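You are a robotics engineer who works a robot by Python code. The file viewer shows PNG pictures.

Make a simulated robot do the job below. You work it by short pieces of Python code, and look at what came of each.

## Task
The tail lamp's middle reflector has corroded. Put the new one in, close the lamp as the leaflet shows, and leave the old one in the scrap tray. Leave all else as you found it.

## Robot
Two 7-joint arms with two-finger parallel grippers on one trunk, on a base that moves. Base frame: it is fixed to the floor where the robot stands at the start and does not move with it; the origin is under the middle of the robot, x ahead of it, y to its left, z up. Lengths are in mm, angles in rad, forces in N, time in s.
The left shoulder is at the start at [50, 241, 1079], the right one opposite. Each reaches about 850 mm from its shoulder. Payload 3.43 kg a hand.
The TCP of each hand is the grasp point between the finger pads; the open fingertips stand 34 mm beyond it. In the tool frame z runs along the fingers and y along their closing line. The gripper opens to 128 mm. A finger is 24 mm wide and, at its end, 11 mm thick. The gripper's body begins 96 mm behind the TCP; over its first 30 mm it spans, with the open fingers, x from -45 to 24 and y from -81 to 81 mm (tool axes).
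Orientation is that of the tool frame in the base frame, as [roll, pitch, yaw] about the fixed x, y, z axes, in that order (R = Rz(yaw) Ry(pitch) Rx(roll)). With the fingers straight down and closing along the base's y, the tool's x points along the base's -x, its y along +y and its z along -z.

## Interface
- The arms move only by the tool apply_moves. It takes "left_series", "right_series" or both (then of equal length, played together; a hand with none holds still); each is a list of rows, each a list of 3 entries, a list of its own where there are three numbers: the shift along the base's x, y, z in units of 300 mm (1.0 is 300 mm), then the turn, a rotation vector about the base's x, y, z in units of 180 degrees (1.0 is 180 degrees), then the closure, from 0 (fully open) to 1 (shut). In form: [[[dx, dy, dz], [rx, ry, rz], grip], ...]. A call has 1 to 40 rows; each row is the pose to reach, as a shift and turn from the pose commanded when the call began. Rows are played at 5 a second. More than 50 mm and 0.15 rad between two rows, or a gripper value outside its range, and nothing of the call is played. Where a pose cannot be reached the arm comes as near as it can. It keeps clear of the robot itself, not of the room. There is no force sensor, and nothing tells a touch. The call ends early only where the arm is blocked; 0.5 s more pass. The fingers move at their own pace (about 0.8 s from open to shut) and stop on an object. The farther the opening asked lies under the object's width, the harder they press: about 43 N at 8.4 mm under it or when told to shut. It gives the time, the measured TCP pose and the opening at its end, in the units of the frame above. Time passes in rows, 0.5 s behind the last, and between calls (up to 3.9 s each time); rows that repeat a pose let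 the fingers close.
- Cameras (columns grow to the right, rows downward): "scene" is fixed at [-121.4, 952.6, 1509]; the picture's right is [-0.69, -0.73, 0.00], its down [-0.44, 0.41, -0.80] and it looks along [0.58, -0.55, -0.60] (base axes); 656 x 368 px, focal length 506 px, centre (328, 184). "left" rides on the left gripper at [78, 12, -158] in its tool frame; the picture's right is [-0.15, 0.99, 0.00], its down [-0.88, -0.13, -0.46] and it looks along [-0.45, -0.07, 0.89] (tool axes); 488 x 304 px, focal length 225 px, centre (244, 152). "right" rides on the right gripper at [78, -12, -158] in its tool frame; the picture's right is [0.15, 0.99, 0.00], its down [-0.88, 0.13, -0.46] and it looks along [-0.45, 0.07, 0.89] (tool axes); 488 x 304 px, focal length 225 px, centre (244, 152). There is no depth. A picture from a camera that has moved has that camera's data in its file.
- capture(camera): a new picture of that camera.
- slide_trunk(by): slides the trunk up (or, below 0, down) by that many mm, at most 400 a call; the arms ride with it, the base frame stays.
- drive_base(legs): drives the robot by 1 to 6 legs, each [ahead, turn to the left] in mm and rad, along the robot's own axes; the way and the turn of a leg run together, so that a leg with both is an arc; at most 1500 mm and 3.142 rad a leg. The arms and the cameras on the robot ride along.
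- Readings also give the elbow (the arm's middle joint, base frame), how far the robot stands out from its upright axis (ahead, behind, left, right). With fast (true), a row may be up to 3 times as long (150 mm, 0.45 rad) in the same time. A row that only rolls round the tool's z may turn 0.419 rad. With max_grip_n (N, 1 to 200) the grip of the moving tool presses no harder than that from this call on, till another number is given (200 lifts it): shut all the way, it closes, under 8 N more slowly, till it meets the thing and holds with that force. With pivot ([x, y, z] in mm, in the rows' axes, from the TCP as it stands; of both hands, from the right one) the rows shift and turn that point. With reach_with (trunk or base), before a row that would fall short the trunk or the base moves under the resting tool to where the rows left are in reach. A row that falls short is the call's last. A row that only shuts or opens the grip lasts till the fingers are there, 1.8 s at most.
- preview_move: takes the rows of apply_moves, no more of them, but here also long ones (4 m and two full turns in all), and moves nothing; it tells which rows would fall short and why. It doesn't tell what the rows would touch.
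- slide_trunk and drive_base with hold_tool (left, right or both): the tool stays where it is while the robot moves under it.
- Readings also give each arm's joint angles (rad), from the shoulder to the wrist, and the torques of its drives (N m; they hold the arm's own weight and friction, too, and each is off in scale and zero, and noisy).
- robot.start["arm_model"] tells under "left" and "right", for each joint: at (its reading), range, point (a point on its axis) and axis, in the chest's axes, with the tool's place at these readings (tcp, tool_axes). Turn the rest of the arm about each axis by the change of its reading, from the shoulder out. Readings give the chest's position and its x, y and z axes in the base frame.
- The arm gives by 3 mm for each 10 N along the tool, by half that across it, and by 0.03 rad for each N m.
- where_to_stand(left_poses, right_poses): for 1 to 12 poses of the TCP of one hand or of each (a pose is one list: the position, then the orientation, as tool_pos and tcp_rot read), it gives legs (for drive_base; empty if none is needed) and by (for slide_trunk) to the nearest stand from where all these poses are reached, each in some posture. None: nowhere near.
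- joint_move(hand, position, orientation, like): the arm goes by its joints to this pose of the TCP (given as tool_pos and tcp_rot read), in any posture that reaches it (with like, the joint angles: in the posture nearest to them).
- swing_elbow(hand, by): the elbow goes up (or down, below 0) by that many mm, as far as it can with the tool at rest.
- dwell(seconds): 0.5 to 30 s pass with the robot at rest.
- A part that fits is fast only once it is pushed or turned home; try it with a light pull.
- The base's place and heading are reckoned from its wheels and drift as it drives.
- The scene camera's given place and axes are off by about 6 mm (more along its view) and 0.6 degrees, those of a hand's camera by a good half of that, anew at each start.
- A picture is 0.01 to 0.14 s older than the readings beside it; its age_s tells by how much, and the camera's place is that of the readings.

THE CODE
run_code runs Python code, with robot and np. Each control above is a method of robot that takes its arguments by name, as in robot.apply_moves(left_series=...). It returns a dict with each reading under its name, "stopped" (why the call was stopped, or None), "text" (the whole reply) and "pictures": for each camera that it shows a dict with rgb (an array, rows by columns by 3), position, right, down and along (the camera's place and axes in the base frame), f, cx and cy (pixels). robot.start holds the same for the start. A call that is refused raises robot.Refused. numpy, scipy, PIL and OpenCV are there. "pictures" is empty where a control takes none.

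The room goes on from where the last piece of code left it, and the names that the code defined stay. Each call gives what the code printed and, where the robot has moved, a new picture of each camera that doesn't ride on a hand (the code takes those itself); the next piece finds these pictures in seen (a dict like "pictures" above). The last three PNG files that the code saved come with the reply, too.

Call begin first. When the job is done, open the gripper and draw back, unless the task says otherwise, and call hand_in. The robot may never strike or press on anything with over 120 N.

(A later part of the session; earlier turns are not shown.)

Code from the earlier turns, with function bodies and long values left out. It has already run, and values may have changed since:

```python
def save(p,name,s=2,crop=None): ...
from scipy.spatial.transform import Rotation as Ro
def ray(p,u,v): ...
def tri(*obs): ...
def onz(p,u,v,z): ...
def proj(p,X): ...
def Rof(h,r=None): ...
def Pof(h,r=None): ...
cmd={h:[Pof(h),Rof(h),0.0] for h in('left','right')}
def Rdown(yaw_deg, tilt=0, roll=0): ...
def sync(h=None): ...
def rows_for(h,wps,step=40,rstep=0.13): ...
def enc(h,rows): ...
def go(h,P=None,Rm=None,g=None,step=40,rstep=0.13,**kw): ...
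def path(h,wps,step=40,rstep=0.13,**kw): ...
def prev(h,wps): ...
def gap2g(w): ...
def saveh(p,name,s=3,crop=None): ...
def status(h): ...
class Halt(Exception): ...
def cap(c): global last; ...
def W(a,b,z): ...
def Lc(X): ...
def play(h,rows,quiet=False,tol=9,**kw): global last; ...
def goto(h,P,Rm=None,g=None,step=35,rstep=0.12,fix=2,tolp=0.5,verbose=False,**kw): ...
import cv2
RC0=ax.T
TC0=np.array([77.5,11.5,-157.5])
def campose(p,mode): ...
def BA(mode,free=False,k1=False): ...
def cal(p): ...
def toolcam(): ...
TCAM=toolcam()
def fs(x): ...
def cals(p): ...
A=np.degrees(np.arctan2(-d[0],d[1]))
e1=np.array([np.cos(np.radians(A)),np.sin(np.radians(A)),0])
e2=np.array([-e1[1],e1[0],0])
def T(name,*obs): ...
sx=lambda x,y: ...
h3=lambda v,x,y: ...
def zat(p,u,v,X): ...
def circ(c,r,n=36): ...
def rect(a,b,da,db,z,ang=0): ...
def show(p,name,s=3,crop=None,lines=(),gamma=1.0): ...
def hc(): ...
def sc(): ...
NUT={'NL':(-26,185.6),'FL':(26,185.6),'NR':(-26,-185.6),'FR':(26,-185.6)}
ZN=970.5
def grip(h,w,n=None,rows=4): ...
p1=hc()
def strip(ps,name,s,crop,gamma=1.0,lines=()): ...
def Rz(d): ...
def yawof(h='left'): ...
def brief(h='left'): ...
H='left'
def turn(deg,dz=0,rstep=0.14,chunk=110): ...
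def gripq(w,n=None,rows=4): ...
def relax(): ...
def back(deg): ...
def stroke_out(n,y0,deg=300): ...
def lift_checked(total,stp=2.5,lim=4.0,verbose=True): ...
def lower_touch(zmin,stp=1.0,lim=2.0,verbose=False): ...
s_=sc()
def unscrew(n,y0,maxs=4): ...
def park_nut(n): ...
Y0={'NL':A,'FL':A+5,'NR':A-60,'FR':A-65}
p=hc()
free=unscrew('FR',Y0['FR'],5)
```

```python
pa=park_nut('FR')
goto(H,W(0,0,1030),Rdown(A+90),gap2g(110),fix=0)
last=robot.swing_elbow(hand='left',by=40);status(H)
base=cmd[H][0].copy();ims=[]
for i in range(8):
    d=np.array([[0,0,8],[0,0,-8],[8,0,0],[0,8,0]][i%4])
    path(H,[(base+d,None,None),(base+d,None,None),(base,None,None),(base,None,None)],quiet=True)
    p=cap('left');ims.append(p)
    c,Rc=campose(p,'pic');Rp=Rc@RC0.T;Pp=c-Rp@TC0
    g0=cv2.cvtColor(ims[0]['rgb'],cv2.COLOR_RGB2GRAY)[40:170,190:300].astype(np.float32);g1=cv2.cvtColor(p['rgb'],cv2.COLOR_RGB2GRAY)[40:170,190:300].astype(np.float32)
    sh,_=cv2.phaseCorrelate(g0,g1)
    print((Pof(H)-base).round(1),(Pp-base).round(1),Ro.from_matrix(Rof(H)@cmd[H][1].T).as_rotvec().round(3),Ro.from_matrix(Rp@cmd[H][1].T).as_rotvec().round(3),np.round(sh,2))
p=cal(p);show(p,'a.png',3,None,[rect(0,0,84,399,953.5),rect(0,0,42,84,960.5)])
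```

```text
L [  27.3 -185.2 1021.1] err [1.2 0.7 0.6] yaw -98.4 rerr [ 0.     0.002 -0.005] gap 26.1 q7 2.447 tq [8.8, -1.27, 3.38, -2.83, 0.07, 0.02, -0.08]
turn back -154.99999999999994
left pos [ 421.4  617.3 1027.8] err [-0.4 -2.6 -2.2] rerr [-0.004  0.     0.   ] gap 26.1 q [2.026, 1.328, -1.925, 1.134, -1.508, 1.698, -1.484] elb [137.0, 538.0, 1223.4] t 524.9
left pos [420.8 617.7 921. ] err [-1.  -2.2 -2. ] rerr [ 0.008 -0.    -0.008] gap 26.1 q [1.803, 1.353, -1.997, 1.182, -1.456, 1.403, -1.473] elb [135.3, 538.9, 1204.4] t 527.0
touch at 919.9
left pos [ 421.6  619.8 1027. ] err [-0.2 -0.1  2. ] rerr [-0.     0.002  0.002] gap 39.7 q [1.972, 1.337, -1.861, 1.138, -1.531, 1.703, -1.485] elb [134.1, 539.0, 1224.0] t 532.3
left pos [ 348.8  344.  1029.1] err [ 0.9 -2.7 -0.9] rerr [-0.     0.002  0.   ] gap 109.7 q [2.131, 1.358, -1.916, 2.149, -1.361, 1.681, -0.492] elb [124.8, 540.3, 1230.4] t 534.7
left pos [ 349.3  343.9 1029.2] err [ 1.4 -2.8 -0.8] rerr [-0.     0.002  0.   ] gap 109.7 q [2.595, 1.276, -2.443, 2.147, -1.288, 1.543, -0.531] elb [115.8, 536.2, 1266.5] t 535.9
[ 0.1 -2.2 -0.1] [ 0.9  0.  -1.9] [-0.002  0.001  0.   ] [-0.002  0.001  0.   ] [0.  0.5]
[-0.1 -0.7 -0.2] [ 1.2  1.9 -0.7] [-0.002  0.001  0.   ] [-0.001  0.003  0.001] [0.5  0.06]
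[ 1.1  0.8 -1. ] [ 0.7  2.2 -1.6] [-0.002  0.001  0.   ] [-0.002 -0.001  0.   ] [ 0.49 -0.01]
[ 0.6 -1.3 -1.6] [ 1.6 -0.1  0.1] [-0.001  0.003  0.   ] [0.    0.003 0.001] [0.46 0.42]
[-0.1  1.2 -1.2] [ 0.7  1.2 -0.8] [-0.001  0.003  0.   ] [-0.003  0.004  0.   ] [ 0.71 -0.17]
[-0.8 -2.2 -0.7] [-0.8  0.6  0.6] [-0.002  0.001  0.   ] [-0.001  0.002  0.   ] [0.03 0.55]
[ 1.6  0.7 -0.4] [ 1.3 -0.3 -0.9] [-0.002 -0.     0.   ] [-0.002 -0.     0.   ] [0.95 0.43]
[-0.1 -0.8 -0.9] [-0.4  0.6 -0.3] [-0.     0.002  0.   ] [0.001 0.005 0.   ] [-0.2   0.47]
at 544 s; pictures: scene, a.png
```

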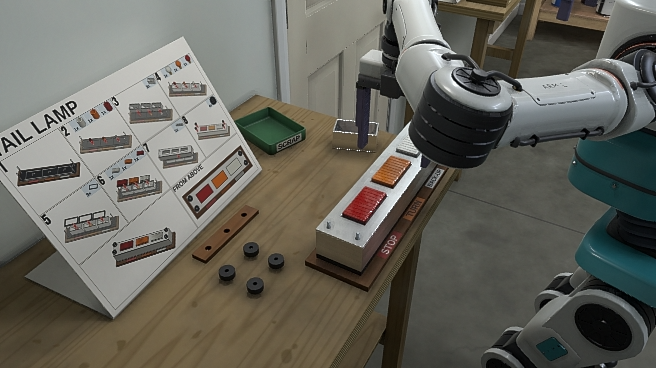

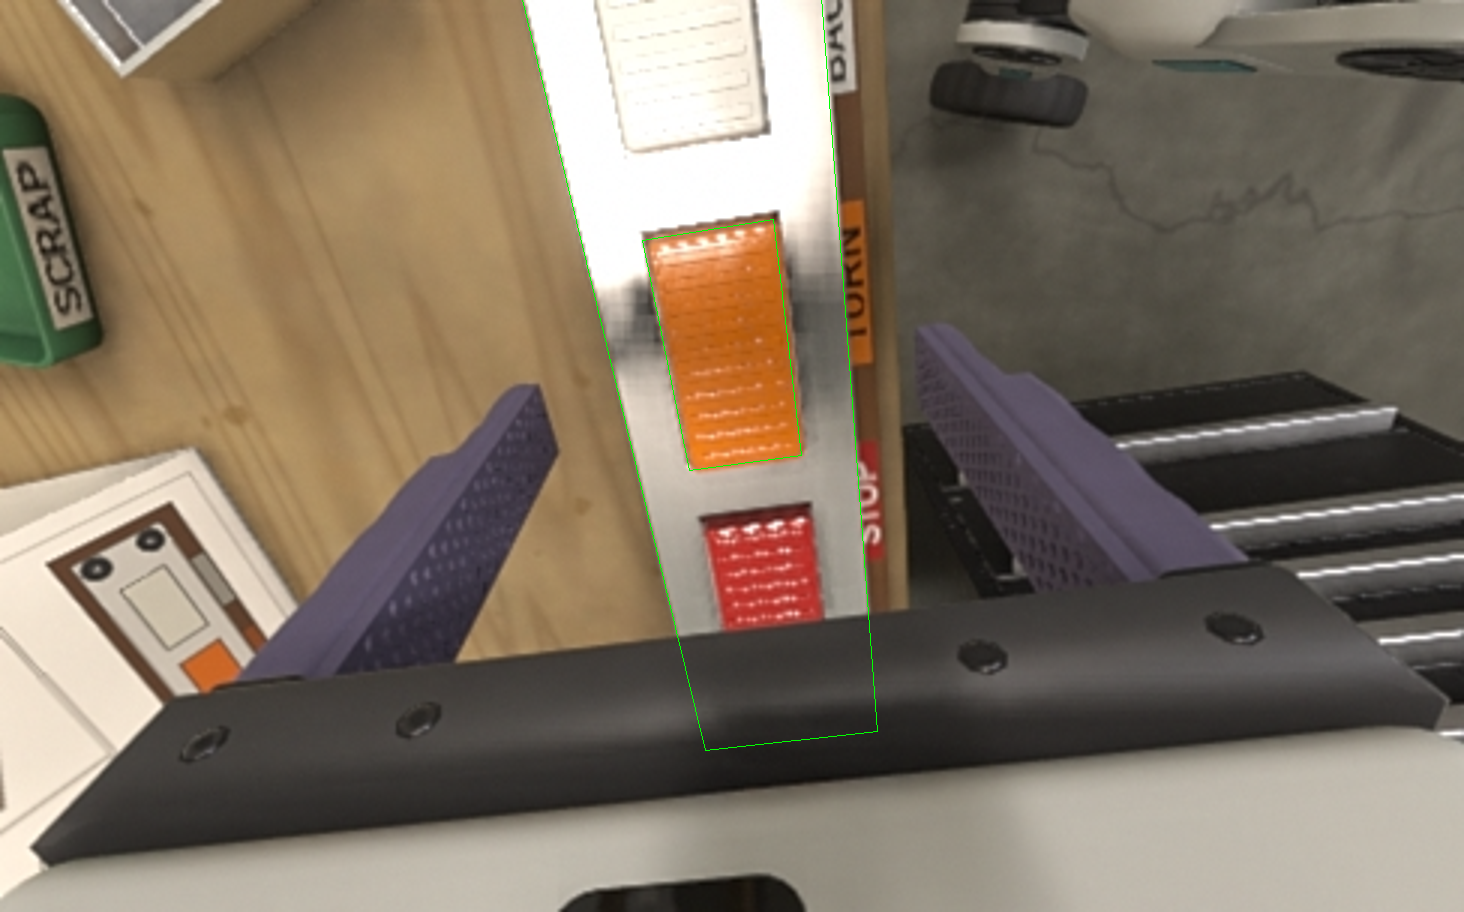

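```python
cmd[H][0]=base+np.array([0.45,0.05,-0.7]);cmd[H][1]=Ro.from_rotvec([-0.001,0.0015,0]).as_matrix()@cmd[H][1]
KF={'v':0.1,'vr':1e-6}
def kf(Pm,Rm):
    e=Pm-cmd[H][0]
    if np.linalg.norm(e)>4.5: print('big residual',e.round(1));KF['v']+=2
    K=KF['v']/(KF['v']+0.9);cmd[H][0]=cmd[H][0]+K*e;KF['v']*=1-K
    er=Ro.from_matrix(Rm@cmd[H][1].T).as_rotvec();K=KF['vr']/(KF['vr']+1.2e-5)
    cmd[H][1]=Ro.from_rotvec(K*er).as_matrix()@cmd[H][1];KF['vr']*=1-K
def mv(P,Rm=None,g=None,step=30,rstep=0.12,free=True,quiet=False,**kw):
    P=np.array(P,float);dist=np.linalg.norm(P-cmd[H][0])
    Rm=cmd[H][1] if Rm is None else Rm
    wps=[]
    if dist>25 and step>12:
        wps.append((P+(cmd[H][0]-P)*8/dist,Rm,g))
    wps+=[(P,Rm,g,min(step,5) if wps else step),(P,Rm,g)]
    play(H,rows_for(H,wps,step,rstep),quiet=True,**kw)
    if not quiet: brief()
    if free:
        KF['v']+=0.02+min(dist,200)*0.0005;KF['vr']+=3e-7;kf(Pof(H),Rof(H))
def hcf():
    # hand picture with the filtered pose (free air only)
    p=cal(cap(H));
    Pm=p['position']-0;c=cmd[H][0]+cmd[H][1]@TCAM['position']
    Rc=cmd[H][1]@np.array([TCAM['right'],TCAM['down'],TCAM['along']]).T
    Rc2=np.array([p['right'],p['down'],p['along']]).T
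    Rc=Ro.from_matrix([Rc,Rc2]).mean(weights=[1,2]).as_matrix()
    p.update(position=0.65*c+0.35*p['position'],right=Rc[:,0],down=Rc[:,1],along=Rc[:,2]);return p
RX=Rdown(A+90)
prev(H,[(W(15,445,1035),RX,None),(W(15,445,921),RX,None)])
mv(W(0,0,985),RX,gap2g(104),step=20)
mv(W(0,0,943),RX,None,step=10)
pc0=hcf();Sa=sc()
gripq(0,40,7);brief()
pc1=hc()
ok=lift_checked(12,2)
pc2=hc();Sb=sc()
strip([pc0,pc1,pc2],'a.png',2.4,(140,0,350,220))
strip([Sa,Sb],'b.png',4,(290,100,480,300))
```

```text
every row is in reach
L [ -1.7  -1.6 984.2] err [-1.1 -2.  -0.8] yaw 106.9 rerr [-0.     0.002  0.   ] gap 103.9 q7 -0.501 tq [5.25, -7.04, 3.31, -1.12, 0.08, 0.0, -0.1]
L [-2.100e+00 -7.000e-01  9.441e+02] err [-1.8 -1.3  1.1] yaw 106.9 rerr [-0.     0.002  0.   ] gap 103.9 q7 -0.492 tq [4.83, -5.41, 3.11, 0.08, -0.05, -0.1, -0.01]
L [-2.40e+00 -9.00e-01  9.44e+02] err [-1.7 -1.3  0.8] yaw 106.9 rerr [-0.     0.001  0.   ] gap 83.9 q7 -0.49 tq [5.12, -5.88, 3.37, -0.34, 0.01, -0.07, -0.02]
L [-2.30e+00 -7.00e-01  9.44e+02] err [-1.7 -1.1 -1.2] yaw 106.9 rerr [-0.     0.001  0.   ] gap 83.9 q7 -0.49 tq [5.68, -6.52, 3.71, -0.12, 0.0, -0.02, -0.01]
L [-6.000e-01 -4.000e-01  9.451e+02] err [-0.2 -0.3 -2.1] yaw 106.9 rerr [-0.     0.001  0.   ] gap 83.9 q7 -0.496 tq [5.84, -5.59, 4.19, -0.73, 0.01, -0.03, -0.03]
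L [ 2.000e-01 -2.000e-01  9.465e+02] err [ 0.6  0.1 -2.7] yaw 106.9 rerr [-0.     0.001  0.   ] gap 83.9 q7 -0.496 tq [6.16, -6.01, 3.8, -0.39, 0.1, -0.01, -0.1]
L [-3.000e-01 -0.000e+00  9.504e+02] err [-0.   0.1 -0.8] yaw 106.9 rerr [-0.     0.001  0.   ] gap 83.9 q7 -0.497 tq [6.09, -6.31, 3.93, -0.6, 0.1, 0.03, -0.08]
L [ 3.00e-01 -1.20e+00  9.53e+02] err [ 0.9 -0.8 -0.2] yaw 107.0 rerr [-0.     0.001  0.002] gap 83.9 q7 -0.496 tq [6.19, -6.79, 3.96, -0.61, -0.09, -0.07, -0.13]
L [-2.000e-01 -1.000e+00  9.548e+02] err [ 0.4 -0.8 -0.4] yaw 107.0 rerr [-0.     0.001  0.002] gap 83.9 q7 -0.496 tq [6.1, -6.06, 3.95, -0.34, -0.01, -0.04, -0.14]
at 552 s; pictures: scene, a.png, b.png
```

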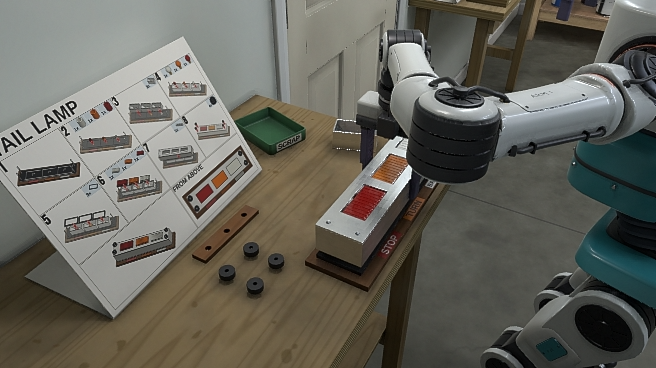

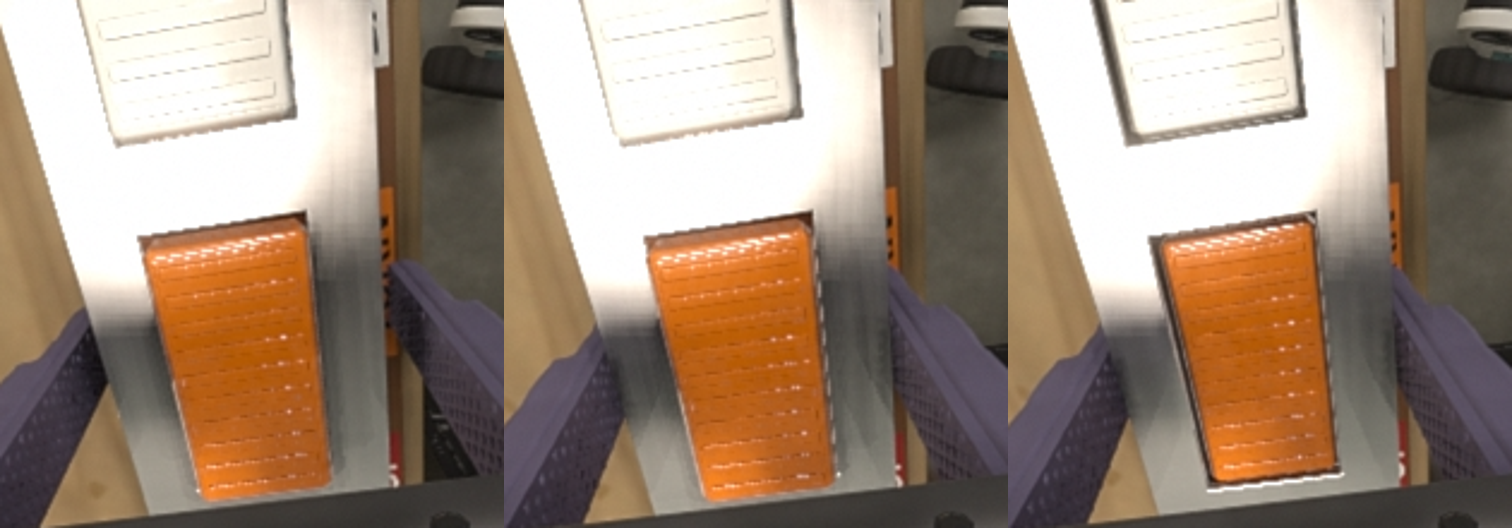

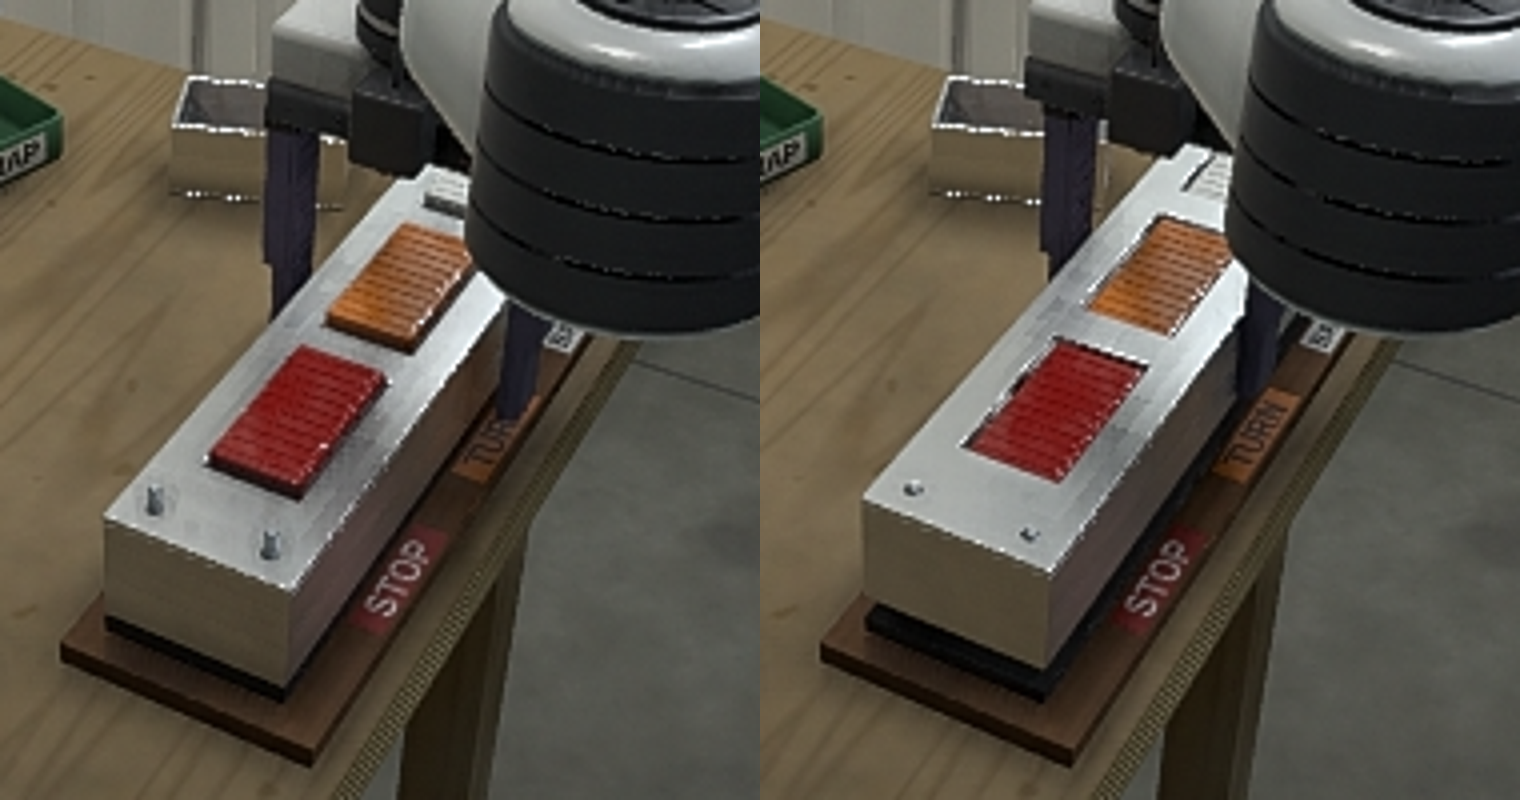

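```python
COV={'P0':cmd[H][0]-[0,0,12],'R0':cmd[H][1].copy(),'pics':{0:pc1,12:pc2},'scene':{12:Sb}}
print(Lc(COV['P0']))
for dz in (18,30,50,72,95):
    mv(COV['P0']+[0,0,dz],None,None,step=4,free=False);COV['pics'][dz]=hc();COV['scene'][dz]=sc()
strip([COV['pics'][z] for z in(18,50,95)],'a.png',2.4,(140,0,350,220))
strip([COV['scene'][z] for z in (50,95)],'b.png',4,(290,80,480,300))
```

```text
[-3.000e-01 -1.000e-01  9.432e+02]
L [ 2.000e-01 -1.000e-01  9.609e+02] err [ 0.5  0.2 -0.3] yaw 106.8 rerr [-0.     0.001 -0.001] gap 83.9 q7 -0.497 tq [5.81, -6.04, 3.6, -0.42, 0.06, -0.01, 0.0]
L [-5.000e-01  7.000e-01  9.738e+02] err [-0.4  0.7  0.6] yaw 106.9 rerr [-0.  0.  0.] gap 83.9 q7 -0.501 tq [5.82, -6.74, 3.84, -1.03, 0.1, 0.0, -0.04]
L [ 1.000e-01 -3.000e-01  9.943e+02] err [ 0.5 -0.   1.1] yaw 106.9 rerr [-0.003  0.002  0.   ] gap 83.9 q7 -0.504 tq [5.86, -6.5, 3.83, -0.76, 0.05, 0.0, -0.01]
L [1.0000e-01 6.0000e-01 1.0149e+03] err [ 0.3  0.8 -0.3] yaw 106.9 rerr [-0.  0.  0.] gap 83.9 q7 -0.51 tq [5.67, -6.76, 3.82, -0.89, 0.04, -0.01, -0.04]
L [-9.0000e-01  0.0000e+00  1.0383e+03] err [-0.6 -0.   0.1] yaw 106.8 rerr [-0.     0.    -0.001] gap 83.9 q7 -0.504 tq [5.88, -6.91, 3.88, -1.76, 0.03, -0.01, -0.07]
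at 559 s; pictures: scene, a.png, b.png
```

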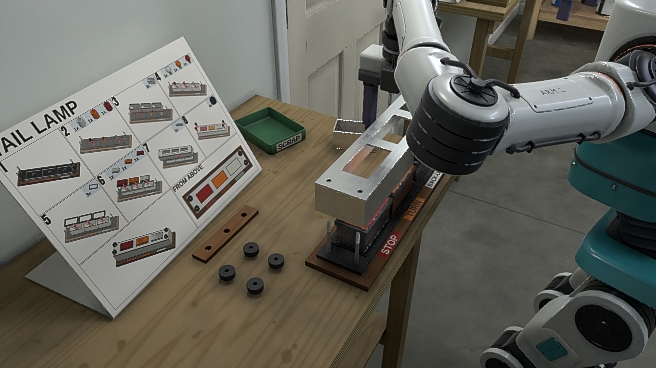

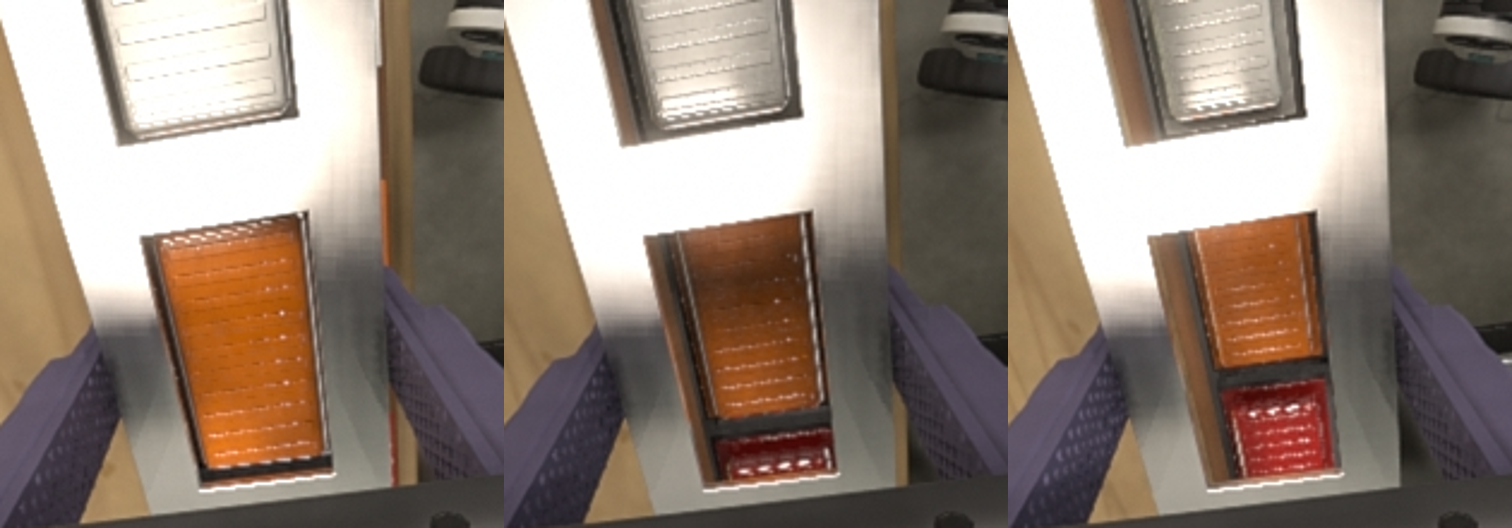

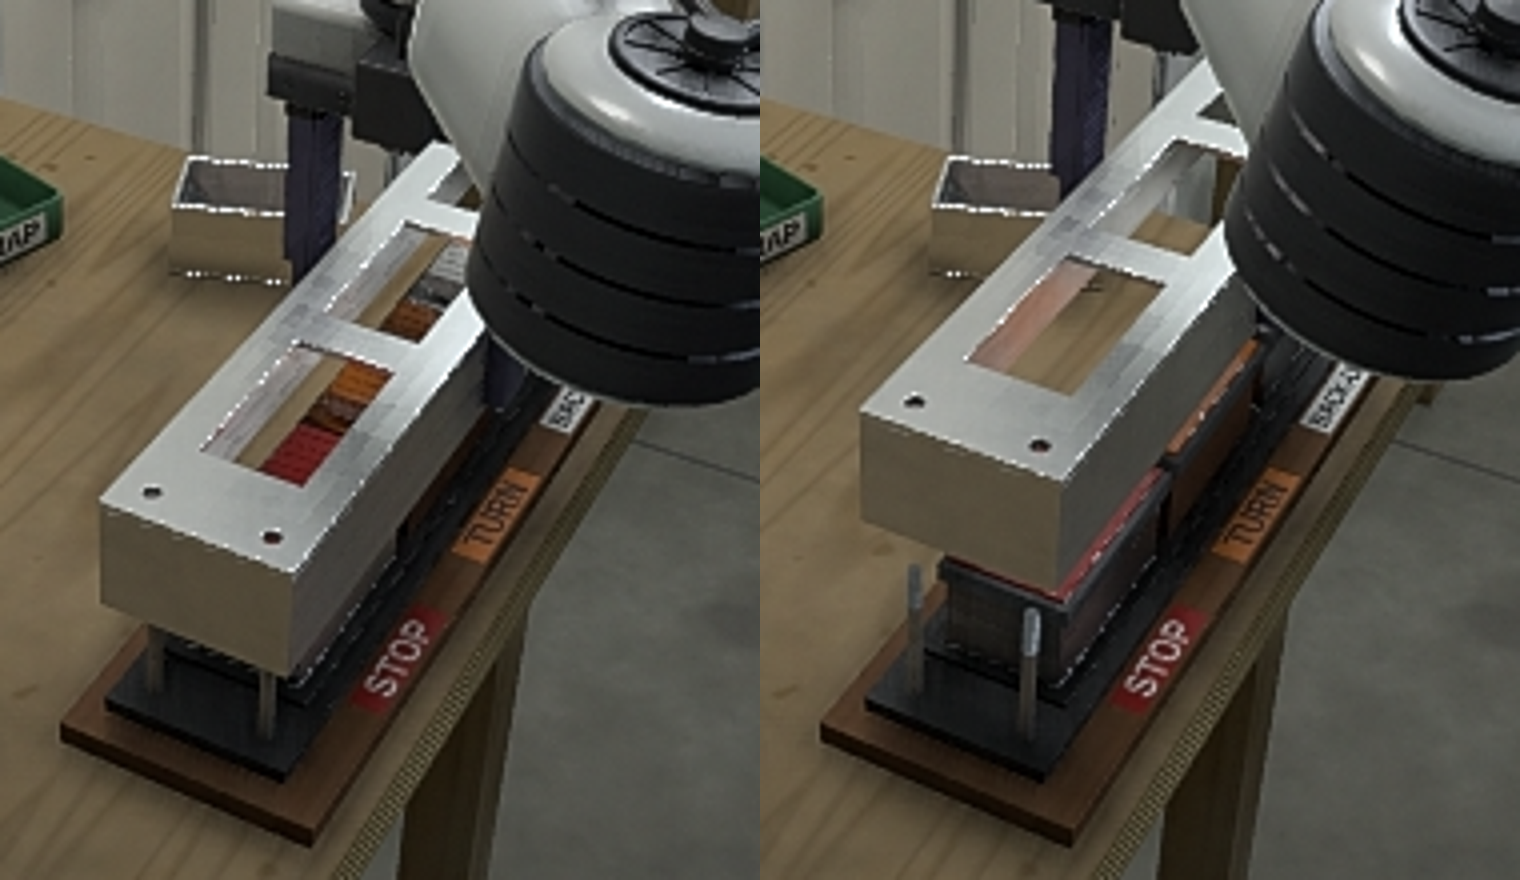

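```python
COV['shift']=5*e1+440*e2
mv(COV['P0']+[0,0,95]+COV['shift'],None,None,step=20)
mv(COV['P0']+[0,0,-12]+COV['shift'],None,None,step=15)
def lower_touch(zmin,stp=1.0,lim=2.6,verbose=False):
    while cmd[H][0][2]>zmin+1e-6:
        go(H,cmd[H][0]-[0,0,min(stp,cmd[H][0][2]-zmin)],quiet=True)
        if verbose: brief()
        if Pof(H)[2]-cmd[H][0][2]>lim: print('touch at',Pof(H)[2],'cmd',cmd[H][0][2].round(1));return True
    print('no touch, z',Pof(H)[2]);return False
lower_touch(915,verbose=True)
```

```text
L [   4.2  439.  1035.7] err [-0.2 -1.  -2.5] yaw 106.8 rerr [-0.     0.    -0.001] gap 83.9 q7 -2.059 tq [1.93, -4.61, 2.88, 2.16, -0.09, -0.1, 0.03]
L [  3.4 440.8 930.7] err [-1.5  0.5 -0.5] yaw 106.9 rerr [0.001 0.002 0.001] gap 83.9 q7 -2.028 tq [1.86, -1.82, 3.57, -0.36, 0.01, -0.03, -0.08]
L [  3.9 441.3 929.9] err [-0.8  1.  -0.2] yaw 106.9 rerr [0.    0.001 0.001] gap 83.9 q7 -2.026 tq [1.72, -1.88, 3.24, -0.05, 0.04, -0.06, -0.03]
L [  5.  437.5 928.6] err [ 1.4 -2.3 -0.5] yaw 106.9 rerr [0.    0.001 0.001] gap 83.9 q7 -2.023 tq [1.98, -1.36, 3.49, 0.02, -0.01, -0.02, 0.03]
L [  5.  438.7 927.4] err [ 1.  -1.2 -0.7] yaw 106.9 rerr [0.    0.001 0.001] gap 83.9 q7 -2.025 tq [1.92, -1.66, 3.42, -0.41, 0.06, -0.1, -0.05]
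L [  4.8 438.9 925.5] err [ 0.8 -1.1 -1.6] yaw 106.9 rerr [0.    0.001 0.001] gap 83.9 q7 -2.026 tq [1.88, -1.53, 3.37, -0.33, 0.07, -0.1, -0.09]
L [  5.1 439.8 925.1] err [ 0.8 -0.1 -1. ] yaw 106.9 rerr [0.    0.001 0.001] gap 83.9 q7 -2.026 tq [1.9, -1.6, 3.32, -0.58, 0.05, -0.07, -0.07]
L [  4.  439.7 925.4] err [-0.2 -0.5  0.3] yaw 106.9 rerr [0.    0.001 0.001] gap 83.9 q7 -2.028 tq [1.71, -1.59, 3.31, -0.58, 0.06, -0.03, -0.05]
L [  4.  439.7 925.5] err [-0.2 -0.5  1.4] yaw 106.9 rerr [0.    0.001 0.001] gap 83.9 q7 -2.028 tq [2.19, -1.04, 3.59, -0.39, -0.02, 0.0, -0.02]
L [  3.8 440.4 923.9] err [-0.6  0.1  0.8] yaw 106.9 rerr [0.    0.001 0.001] gap 83.9 q7 -2.026 tq [1.79, -1.87, 3.46, -0.62, 0.1, 0.03, -0.11]
L [  4.4 440.6 923.8] err [-0.1  0.5  1.7] yaw 106.9 rerr [0.    0.001 0.001] gap 83.9 q7 -2.028 tq [1.45, -1.25, 2.7, 0.0, 0.03, -0.02, -0.01]
L [  4.4 440.5 923.8] err [-0.1  0.4  2.7] yaw 106.9 rerr [0.    0.001 0.001] gap 83.9 q7 -2.03 tq [1.25, -1.89, 2.38, 0.03, 0.28, 0.0, -0.08]
touch at 923.8 cmd 921.1
at 571 s; pictures: scene
```

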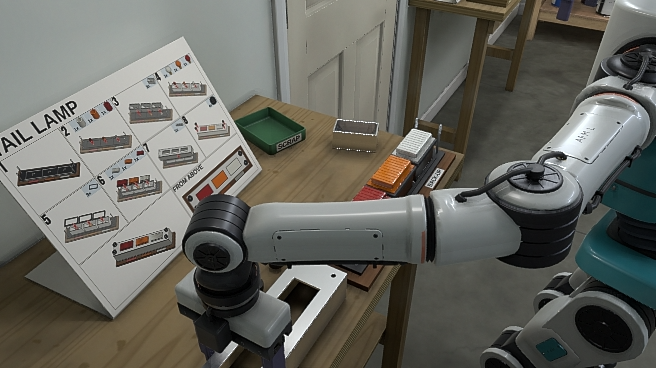

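```python
go(H,cmd[H][0]+[0,0,2.0],quiet=True);COV['Pt']=cmd[H][0].copy();COV['Rt']=cmd[H][1].copy();COV['held_t']=hc()
gripq(104,None,5);COV['open_t']=hc();status(H)
mv(cmd[H][0]+[0,0,115],None,None,step=15)
mv(W(0,10,1030),RX,gap2g(100));status(H)
last=robot.swing_elbow(hand='left',by=80);status(H)
V2={}
V2['a']=hcf();show(V2['a'],'a.png',4,(110,0,380,220),gamma=0.8)
mv(W(20,0,1020),Rdown(A,30),gap2g(128));status(H)
V2['b']=hcf();show(V2['b'],'b.png',3.5,(40,0,450,220),gamma=0.8)
s_=sc();show(s_,'c.png',6,(290,100,480,300),gamma=0.7)
```

```text
left pos [225.6 767.7 923.5] err [ 1.2 -1.5  0.4] rerr [0.    0.001 0.001] gap 103.5 q [1.613, 1.731, -1.709, 0.984, -1.524, 1.491, -2.025] elb [17.4, 550.9, 1186.1] t 572.8
L [   3.5  438.6 1039.2] err [-0.4 -1.7  1.1] yaw 106.9 rerr [0.    0.001 0.001] gap 103.5 q7 -2.061 tq [1.78, -2.52, 2.0, 1.75, -0.05, 0.0, -0.01]
L [7.0000e-01 1.0000e+01 1.0318e+03] err [0.7 0.2 1.8] yaw 106.9 rerr [0.002 0.002 0.001] gap 99.7 q7 -0.515 tq [5.41, 1.08, 3.39, -0.8, 0.07, -0.08, -0.06]
left pos [ 345.7  356.5 1031.8] err [0.5 0.1 1.3] rerr [0.002 0.002 0.001] gap 99.7 q [1.553, 1.401, -1.276, 2.145, -1.419, 1.805, -0.515] elb [124.9, 544.5, 1194.6] t 578.8
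left pos [ 346.2  357.4 1030.3] err [ 1.   1.  -0.2] rerr [0.    0.001 0.001] gap 99.7 q [2.635, 1.325, -2.48, 2.147, -1.312, 1.571, -0.564] elb [105.6, 540.8, 1262.4] t 581.0
STOPPED None
clock: 583.9
left_tool_pos: [366.3, 354.5, 1021.5]
left_tcp_rot: [-3.109, 0.488, -2.727]
left_finger_gap: 127.8
left_joint angles: [2.328, 1.545, -2.154, 2.508, -1.89, 1.529, -1.782]
left_joint torques: [3.41, -8.18, 2.75, -1.26, -0.39, -0.13, 0.02]
left_elbow: [76.2, 550.6, 1199.6]
left hand out of reach, approached as far as the arm can: row 14 (row 14: joint 4 at its end (1 is at the shoulder); short by 2.0 mm and 0.122 rad)
right_tool_pos: [331.5, -256.0, 1147.0]
right_tcp_rot: [3.139, 0.002, -3.142]
right_finger_gap: 127.8
right_joint angles: [2.196, 1.059, -1.6, 2.087, -1.035, 1.855, -2.039]
right_joint torques: [5.78, -2.66, 6.83, -4.35, 0.2, 0.18, -0.06]
right_elbow: [188.0, -501.7, 1288.0]
left joints allow a turn about the tool's z of: [1.222, -4.712]
trunk travel left (down, up): [-362.0, 39.0]
robot x, y, heading: [-1.1, 2.8, -0.0]
stands out: [419.0, 280.0, 613.0, 563.0]
chest position: [1.0, 0.2, 1191.7]
chest axes: [[1.0, 0.0, 0.0], [0.0, 1.0, 0.0], [0.0, 0.0, 1.0]]
left pos [ 366.3  354.5 1021.5] err [-0.8  2.   1.5] rerr [-0.039  0.023  0.104] gap 127.8 q [2.328, 1.545, -2.154, 2.508, -1.89, 1.529, -1.782] elb [76.2, 550.6, 1199.6] t 583.9
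Traceback (most recent call last):
  File "code37", line 9, in <module>
    mv(W(20,0,1020),Rdown(A,30),gap2g(128));status(H)
    ~~^^^^^^^^^^^^^^^^^^^^^^^^^^^^^^^^^^^^^
  File "code34", line 17, in mv
    play(H,rows_for(H,wps,step,rstep),quiet=True,**kw)
    ~~~~^^^^^^^^^^^^^^^^^^^^^^^^^^^^^^^^^^^^^^^^^^^^^^
  File "code12", line 10, in play
    print('STOPPED',r['stopped']);print(r['text']);status(h);sync(h);raise Halt()
                                                                     ^^^^^^^^^^^^
Halt
at 584 s; pictures: scene, a.png
```

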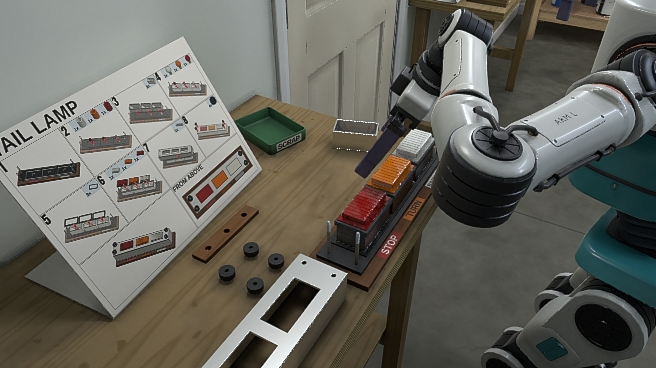

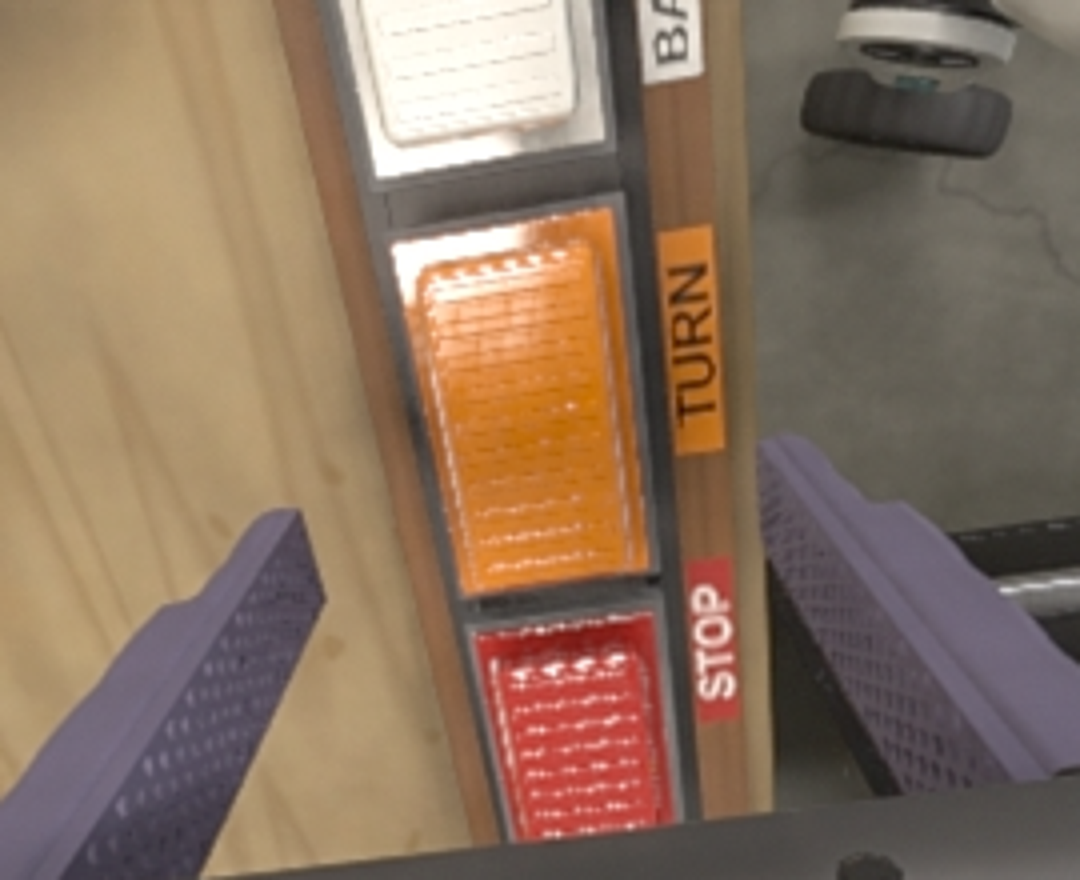

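```python
def kfreset(): sync(H);KF['v']=0.9;KF['vr']=1.2e-5
kfreset()
V2['b']=hc();show(V2['b'],'b.png',3.5,(40,0,450,220),gamma=0.8)
s_=sc();V2['s']=s_;show(s_,'c.png',8,(300,120,460,290),gamma=0.6)
```

```text
at 584 s; pictures: b.png, c.png
```

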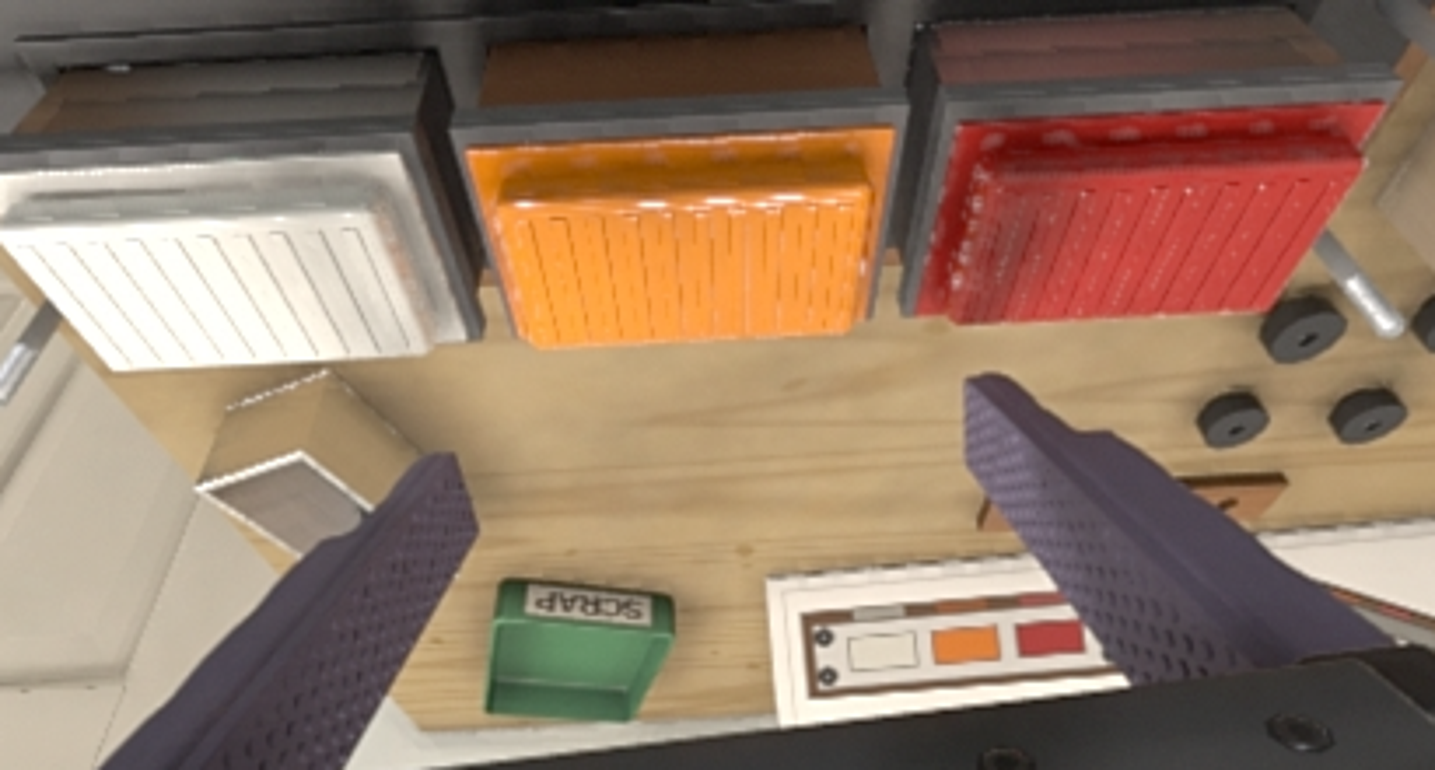

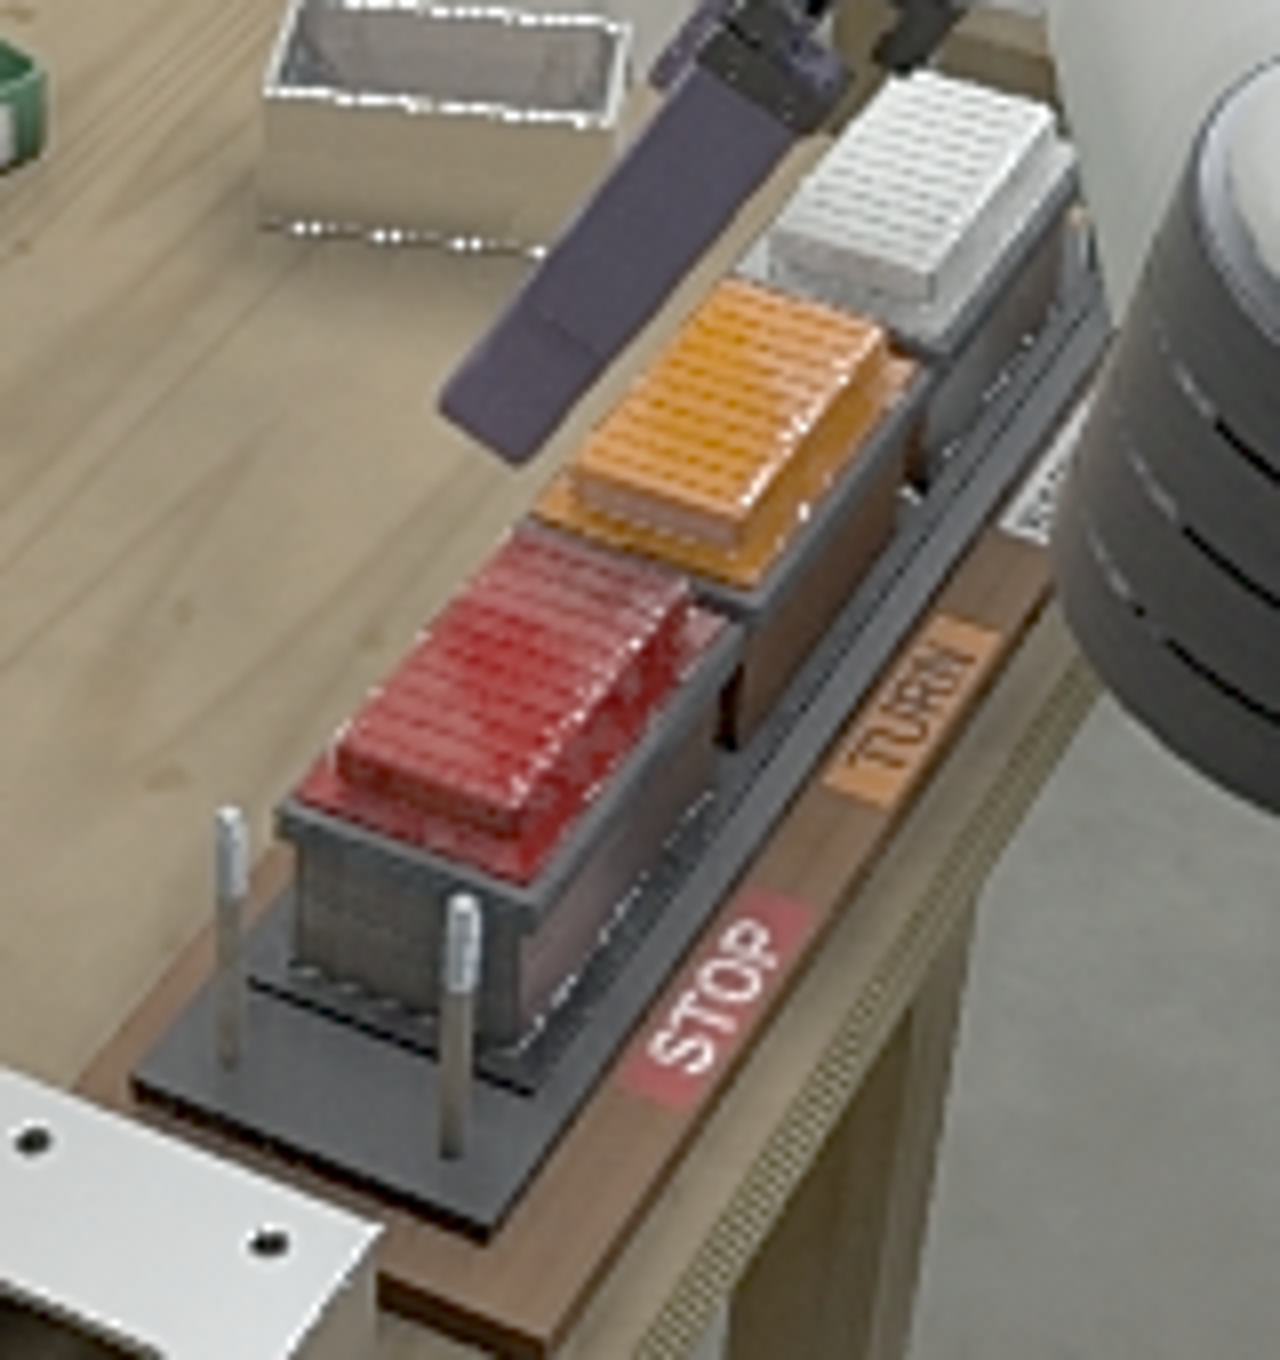

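```python
va=lambda x,y:(V2['a'],110+x/4,y/4);vb=lambda x,y:(V2['b'],40+x/3.5,y/3.5);vs=lambda x,y:(V2['s'],300+x/8,120+y/8)
T('flange NR',va(611,208),vb(468,150),vs(922,367))
T('flange NL',va(650,568),vb(894,127),vs(748,586))
T('flange FL',va(466,598),vs(533,510))
T('gasket top NR',va(622,193),vb(450,128))
T('gasket top NL',va(660,577),vb(908,104),vs(752,603))
X=T('red gasket NL top',vb(1403,80),vs(527,902))
print('gasket bottom',zat(*vs(527,935),X),zat(*vb(1390,63),X))
X=T('red refl NL bottom',vb(1285,8),vs(514,1055))
T('lens top NL',vb(868,192),vs(743,508))
T('lens top NR',vb(500,208),vs(880,330))
T('stud NL',vb(1390,325),vs(464,903))
print('base top',zat(*vs(452,1158),W(-26,185.6,0)), 'shoulder',zat(*vs(460,992),W(-26,185.6,0)))
for q in((250,980),(532,1088)): print(Lc(onz(*vs(*q),902)))
```

```text
flange NR [-27.1 -47.9 950.4] [0.3, 1.1, 1.0]
flange NL [-26.6  47.  950.2] [1.0, 0.4, 0.8]
flange FL [ 26.   48.  951.1] [0.1, 0.1]
gasket top NR [-30.2 -50.9 948.6] [0.2, 0.2]
gasket top NL [-29.7  50.4 948.5] [0.9, 0.9, 1.2]
red gasket NL top [-28.6 159.3 947.8] [0.9, 0.9]
gasket bottom 939.5 940.4
red refl NL bottom [-26.1 156.5 901.5] [0.0, 0.0]
lens top NL [-19.9  39.8 964.3] [0.2, 0.2]
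lens top NR [-18.9 -41.1 961.7] [0.2, 0.2]
stud NL [ -4.5 171.1 968.7] [20.4, 20.4]
base top 897.7 shoulder 944.8
[ 31.9 165.2 902. ]
[-33.6 163.5 902. ]
at 584 s; pictures: none, as the robot has not moved
```

```python
mv(W(0,0,1030),RX,gap2g(58));status(H)
last=robot.swing_elbow(hand='left',by=50)
for z in (1020,1012,1005): mv(W(0,0,z),RX,None)
p=hcf();show(p,'a.png',5,(170,30,320,200),[rect(0,0,53,95,950.5),rect(0,0,60,102,948.5),rect(0,0,42,84,962)],gamma=0.8)
```

```text
L [-1.0000e-01 -2.7000e+00  1.0288e+03] err [ 0.7 -2.6 -1.2] yaw 107.0 rerr [0.003 0.004 0.002] gap 57.6 q7 -0.499 tq [4.77, -7.25, 3.5, -1.39, 0.02, -0.11, 0.02]
left pos [ 348.6  344.1 1028.8] err [ 0.3 -1.3 -0.6] rerr [0.002 0.002 0.001] gap 57.6 q [2.304, 1.339, -2.103, 2.149, -1.337, 1.646, -0.499] elb [122.5, 540.2, 1237.5] t 586.8
L [-1.4000e+00 -9.0000e-01  1.0187e+03] err [-1.1 -1.2 -1.3] yaw 106.9 rerr [0.001 0.005 0.   ] gap 57.6 q7 -0.536 tq [4.8, -10.72, 3.08, -1.67, -0.02, -0.1, 0.02]
L [ 1.1000e+00 -2.0000e-01  1.0115e+03] err [ 1.1  0.2 -0.5] yaw 106.9 rerr [0.002 0.006 0.   ] gap 57.6 q7 -0.534 tq [4.69, -9.21, 2.92, -1.52, -0.07, -0.11, -0.08]
L [ 5.0000e-01 -2.0000e-01  1.0046e+03] err [ 0.6 -0.  -0.4] yaw 107.0 rerr [-0.004  0.     0.002] gap 57.6 q7 -0.527 tq [5.44, -8.83, 3.03, -1.01, -0.01, 0.0, -0.08]
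at 590 s; pictures: scene, a.png
```

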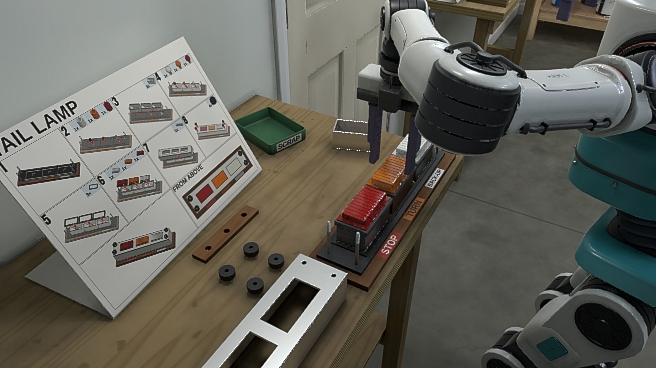

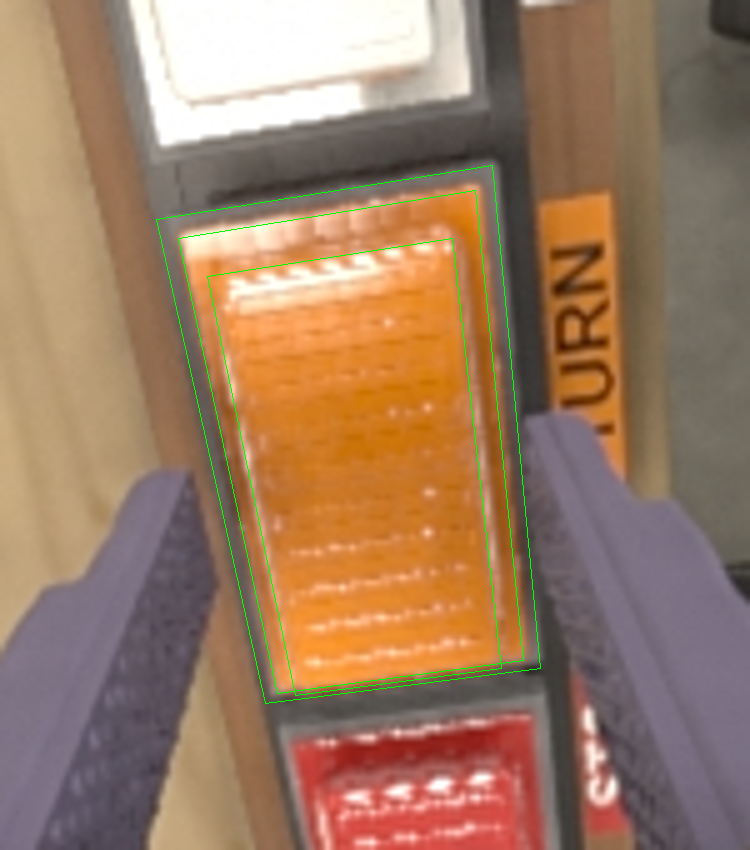

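```python
mv(W(-0.4,0,987),RX,None,step=5)
LEN={'pre':hcf()}
gripq(0,18,7);brief()
LEN['P0']=cmd[H][0].copy();LEN['R0']=cmd[H][1].copy();LEN['pics']={0:hc()};s0=sc()
ok=lift_checked(12,2)
LEN['pics'][12]=hc();s1=sc()
strip([LEN['pre'],LEN['pics'][0],LEN['pics'][12]],'a.png',3.3,(170,20,320,220),0.8)
strip([s0,s1],'b.png',7,(345,130,445,230),0.7)
```

```text
L [-9.00e-01  2.00e-01  9.87e+02] err [-0.5  0.1  0. ] yaw 106.9 rerr [-0.004  0.     0.   ] gap 57.6 q7 -0.513 tq [5.36, -7.72, 3.3, -0.38, 0.1, -0.01, -0.01]
L [-1.00e+00  2.00e-01  9.87e+02] err [-0.5 -0.   0. ] yaw 106.9 rerr [-0.003 -0.001  0.001] gap 43.2 q7 -0.51 tq [5.07, -8.22, 2.96, -0.99, 0.04, -0.05, -0.03]
L [-3.000e-01  5.000e-01  9.887e+02] err [ 0.1  0.5 -0.3] yaw 106.9 rerr [-0.003 -0.001  0.001] gap 43.2 q7 -0.511 tq [4.84, -8.77, 3.09, -0.99, -0.03, -0.13, -0.04]
L [-6.000e-01  1.000e-01  9.909e+02] err [-0.1 -0.  -0.1] yaw 106.9 rerr [-0.003 -0.001  0.001] gap 43.2 q7 -0.508 tq [5.5, -6.92, 3.14, -0.57, 0.07, 0.01, -0.09]
L [4.000e-01 1.900e+00 9.932e+02] err [0.3 2.1 0.2] yaw 106.9 rerr [-0.003 -0.001  0.001] gap 43.2 q7 -0.513 tq [4.57, -7.0, 2.91, -0.67, -0.1, -0.12, -0.02]
L [-7.000e-01  1.400e+00  9.957e+02] err [-0.6  1.3  0.7] yaw 106.9 rerr [-0.003 -0.001  0.001] gap 43.2 q7 -0.51 tq [5.52, -8.1, 3.53, -1.15, 0.11, 0.02, -0.09]
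L [-1.400e+00  2.000e-01  9.972e+02] err [-0.9 -0.1  0.2] yaw 106.9 rerr [-0.003 -0.001  0.001] gap 43.2 q7 -0.506 tq [5.45, -6.77, 3.32, -0.81, 0.04, -0.01, 0.0]
L [-9.000e-01  2.000e-01  9.999e+02] err [-0.4  0.1  0.9] yaw 106.9 rerr [-0.003 -0.001  0.001] gap 43.2 q7 -0.506 tq [5.26, -6.69, 3.36, -0.62, 0.04, 0.01, -0.05]
at 598 s; pictures: scene, a.png, b.png
```

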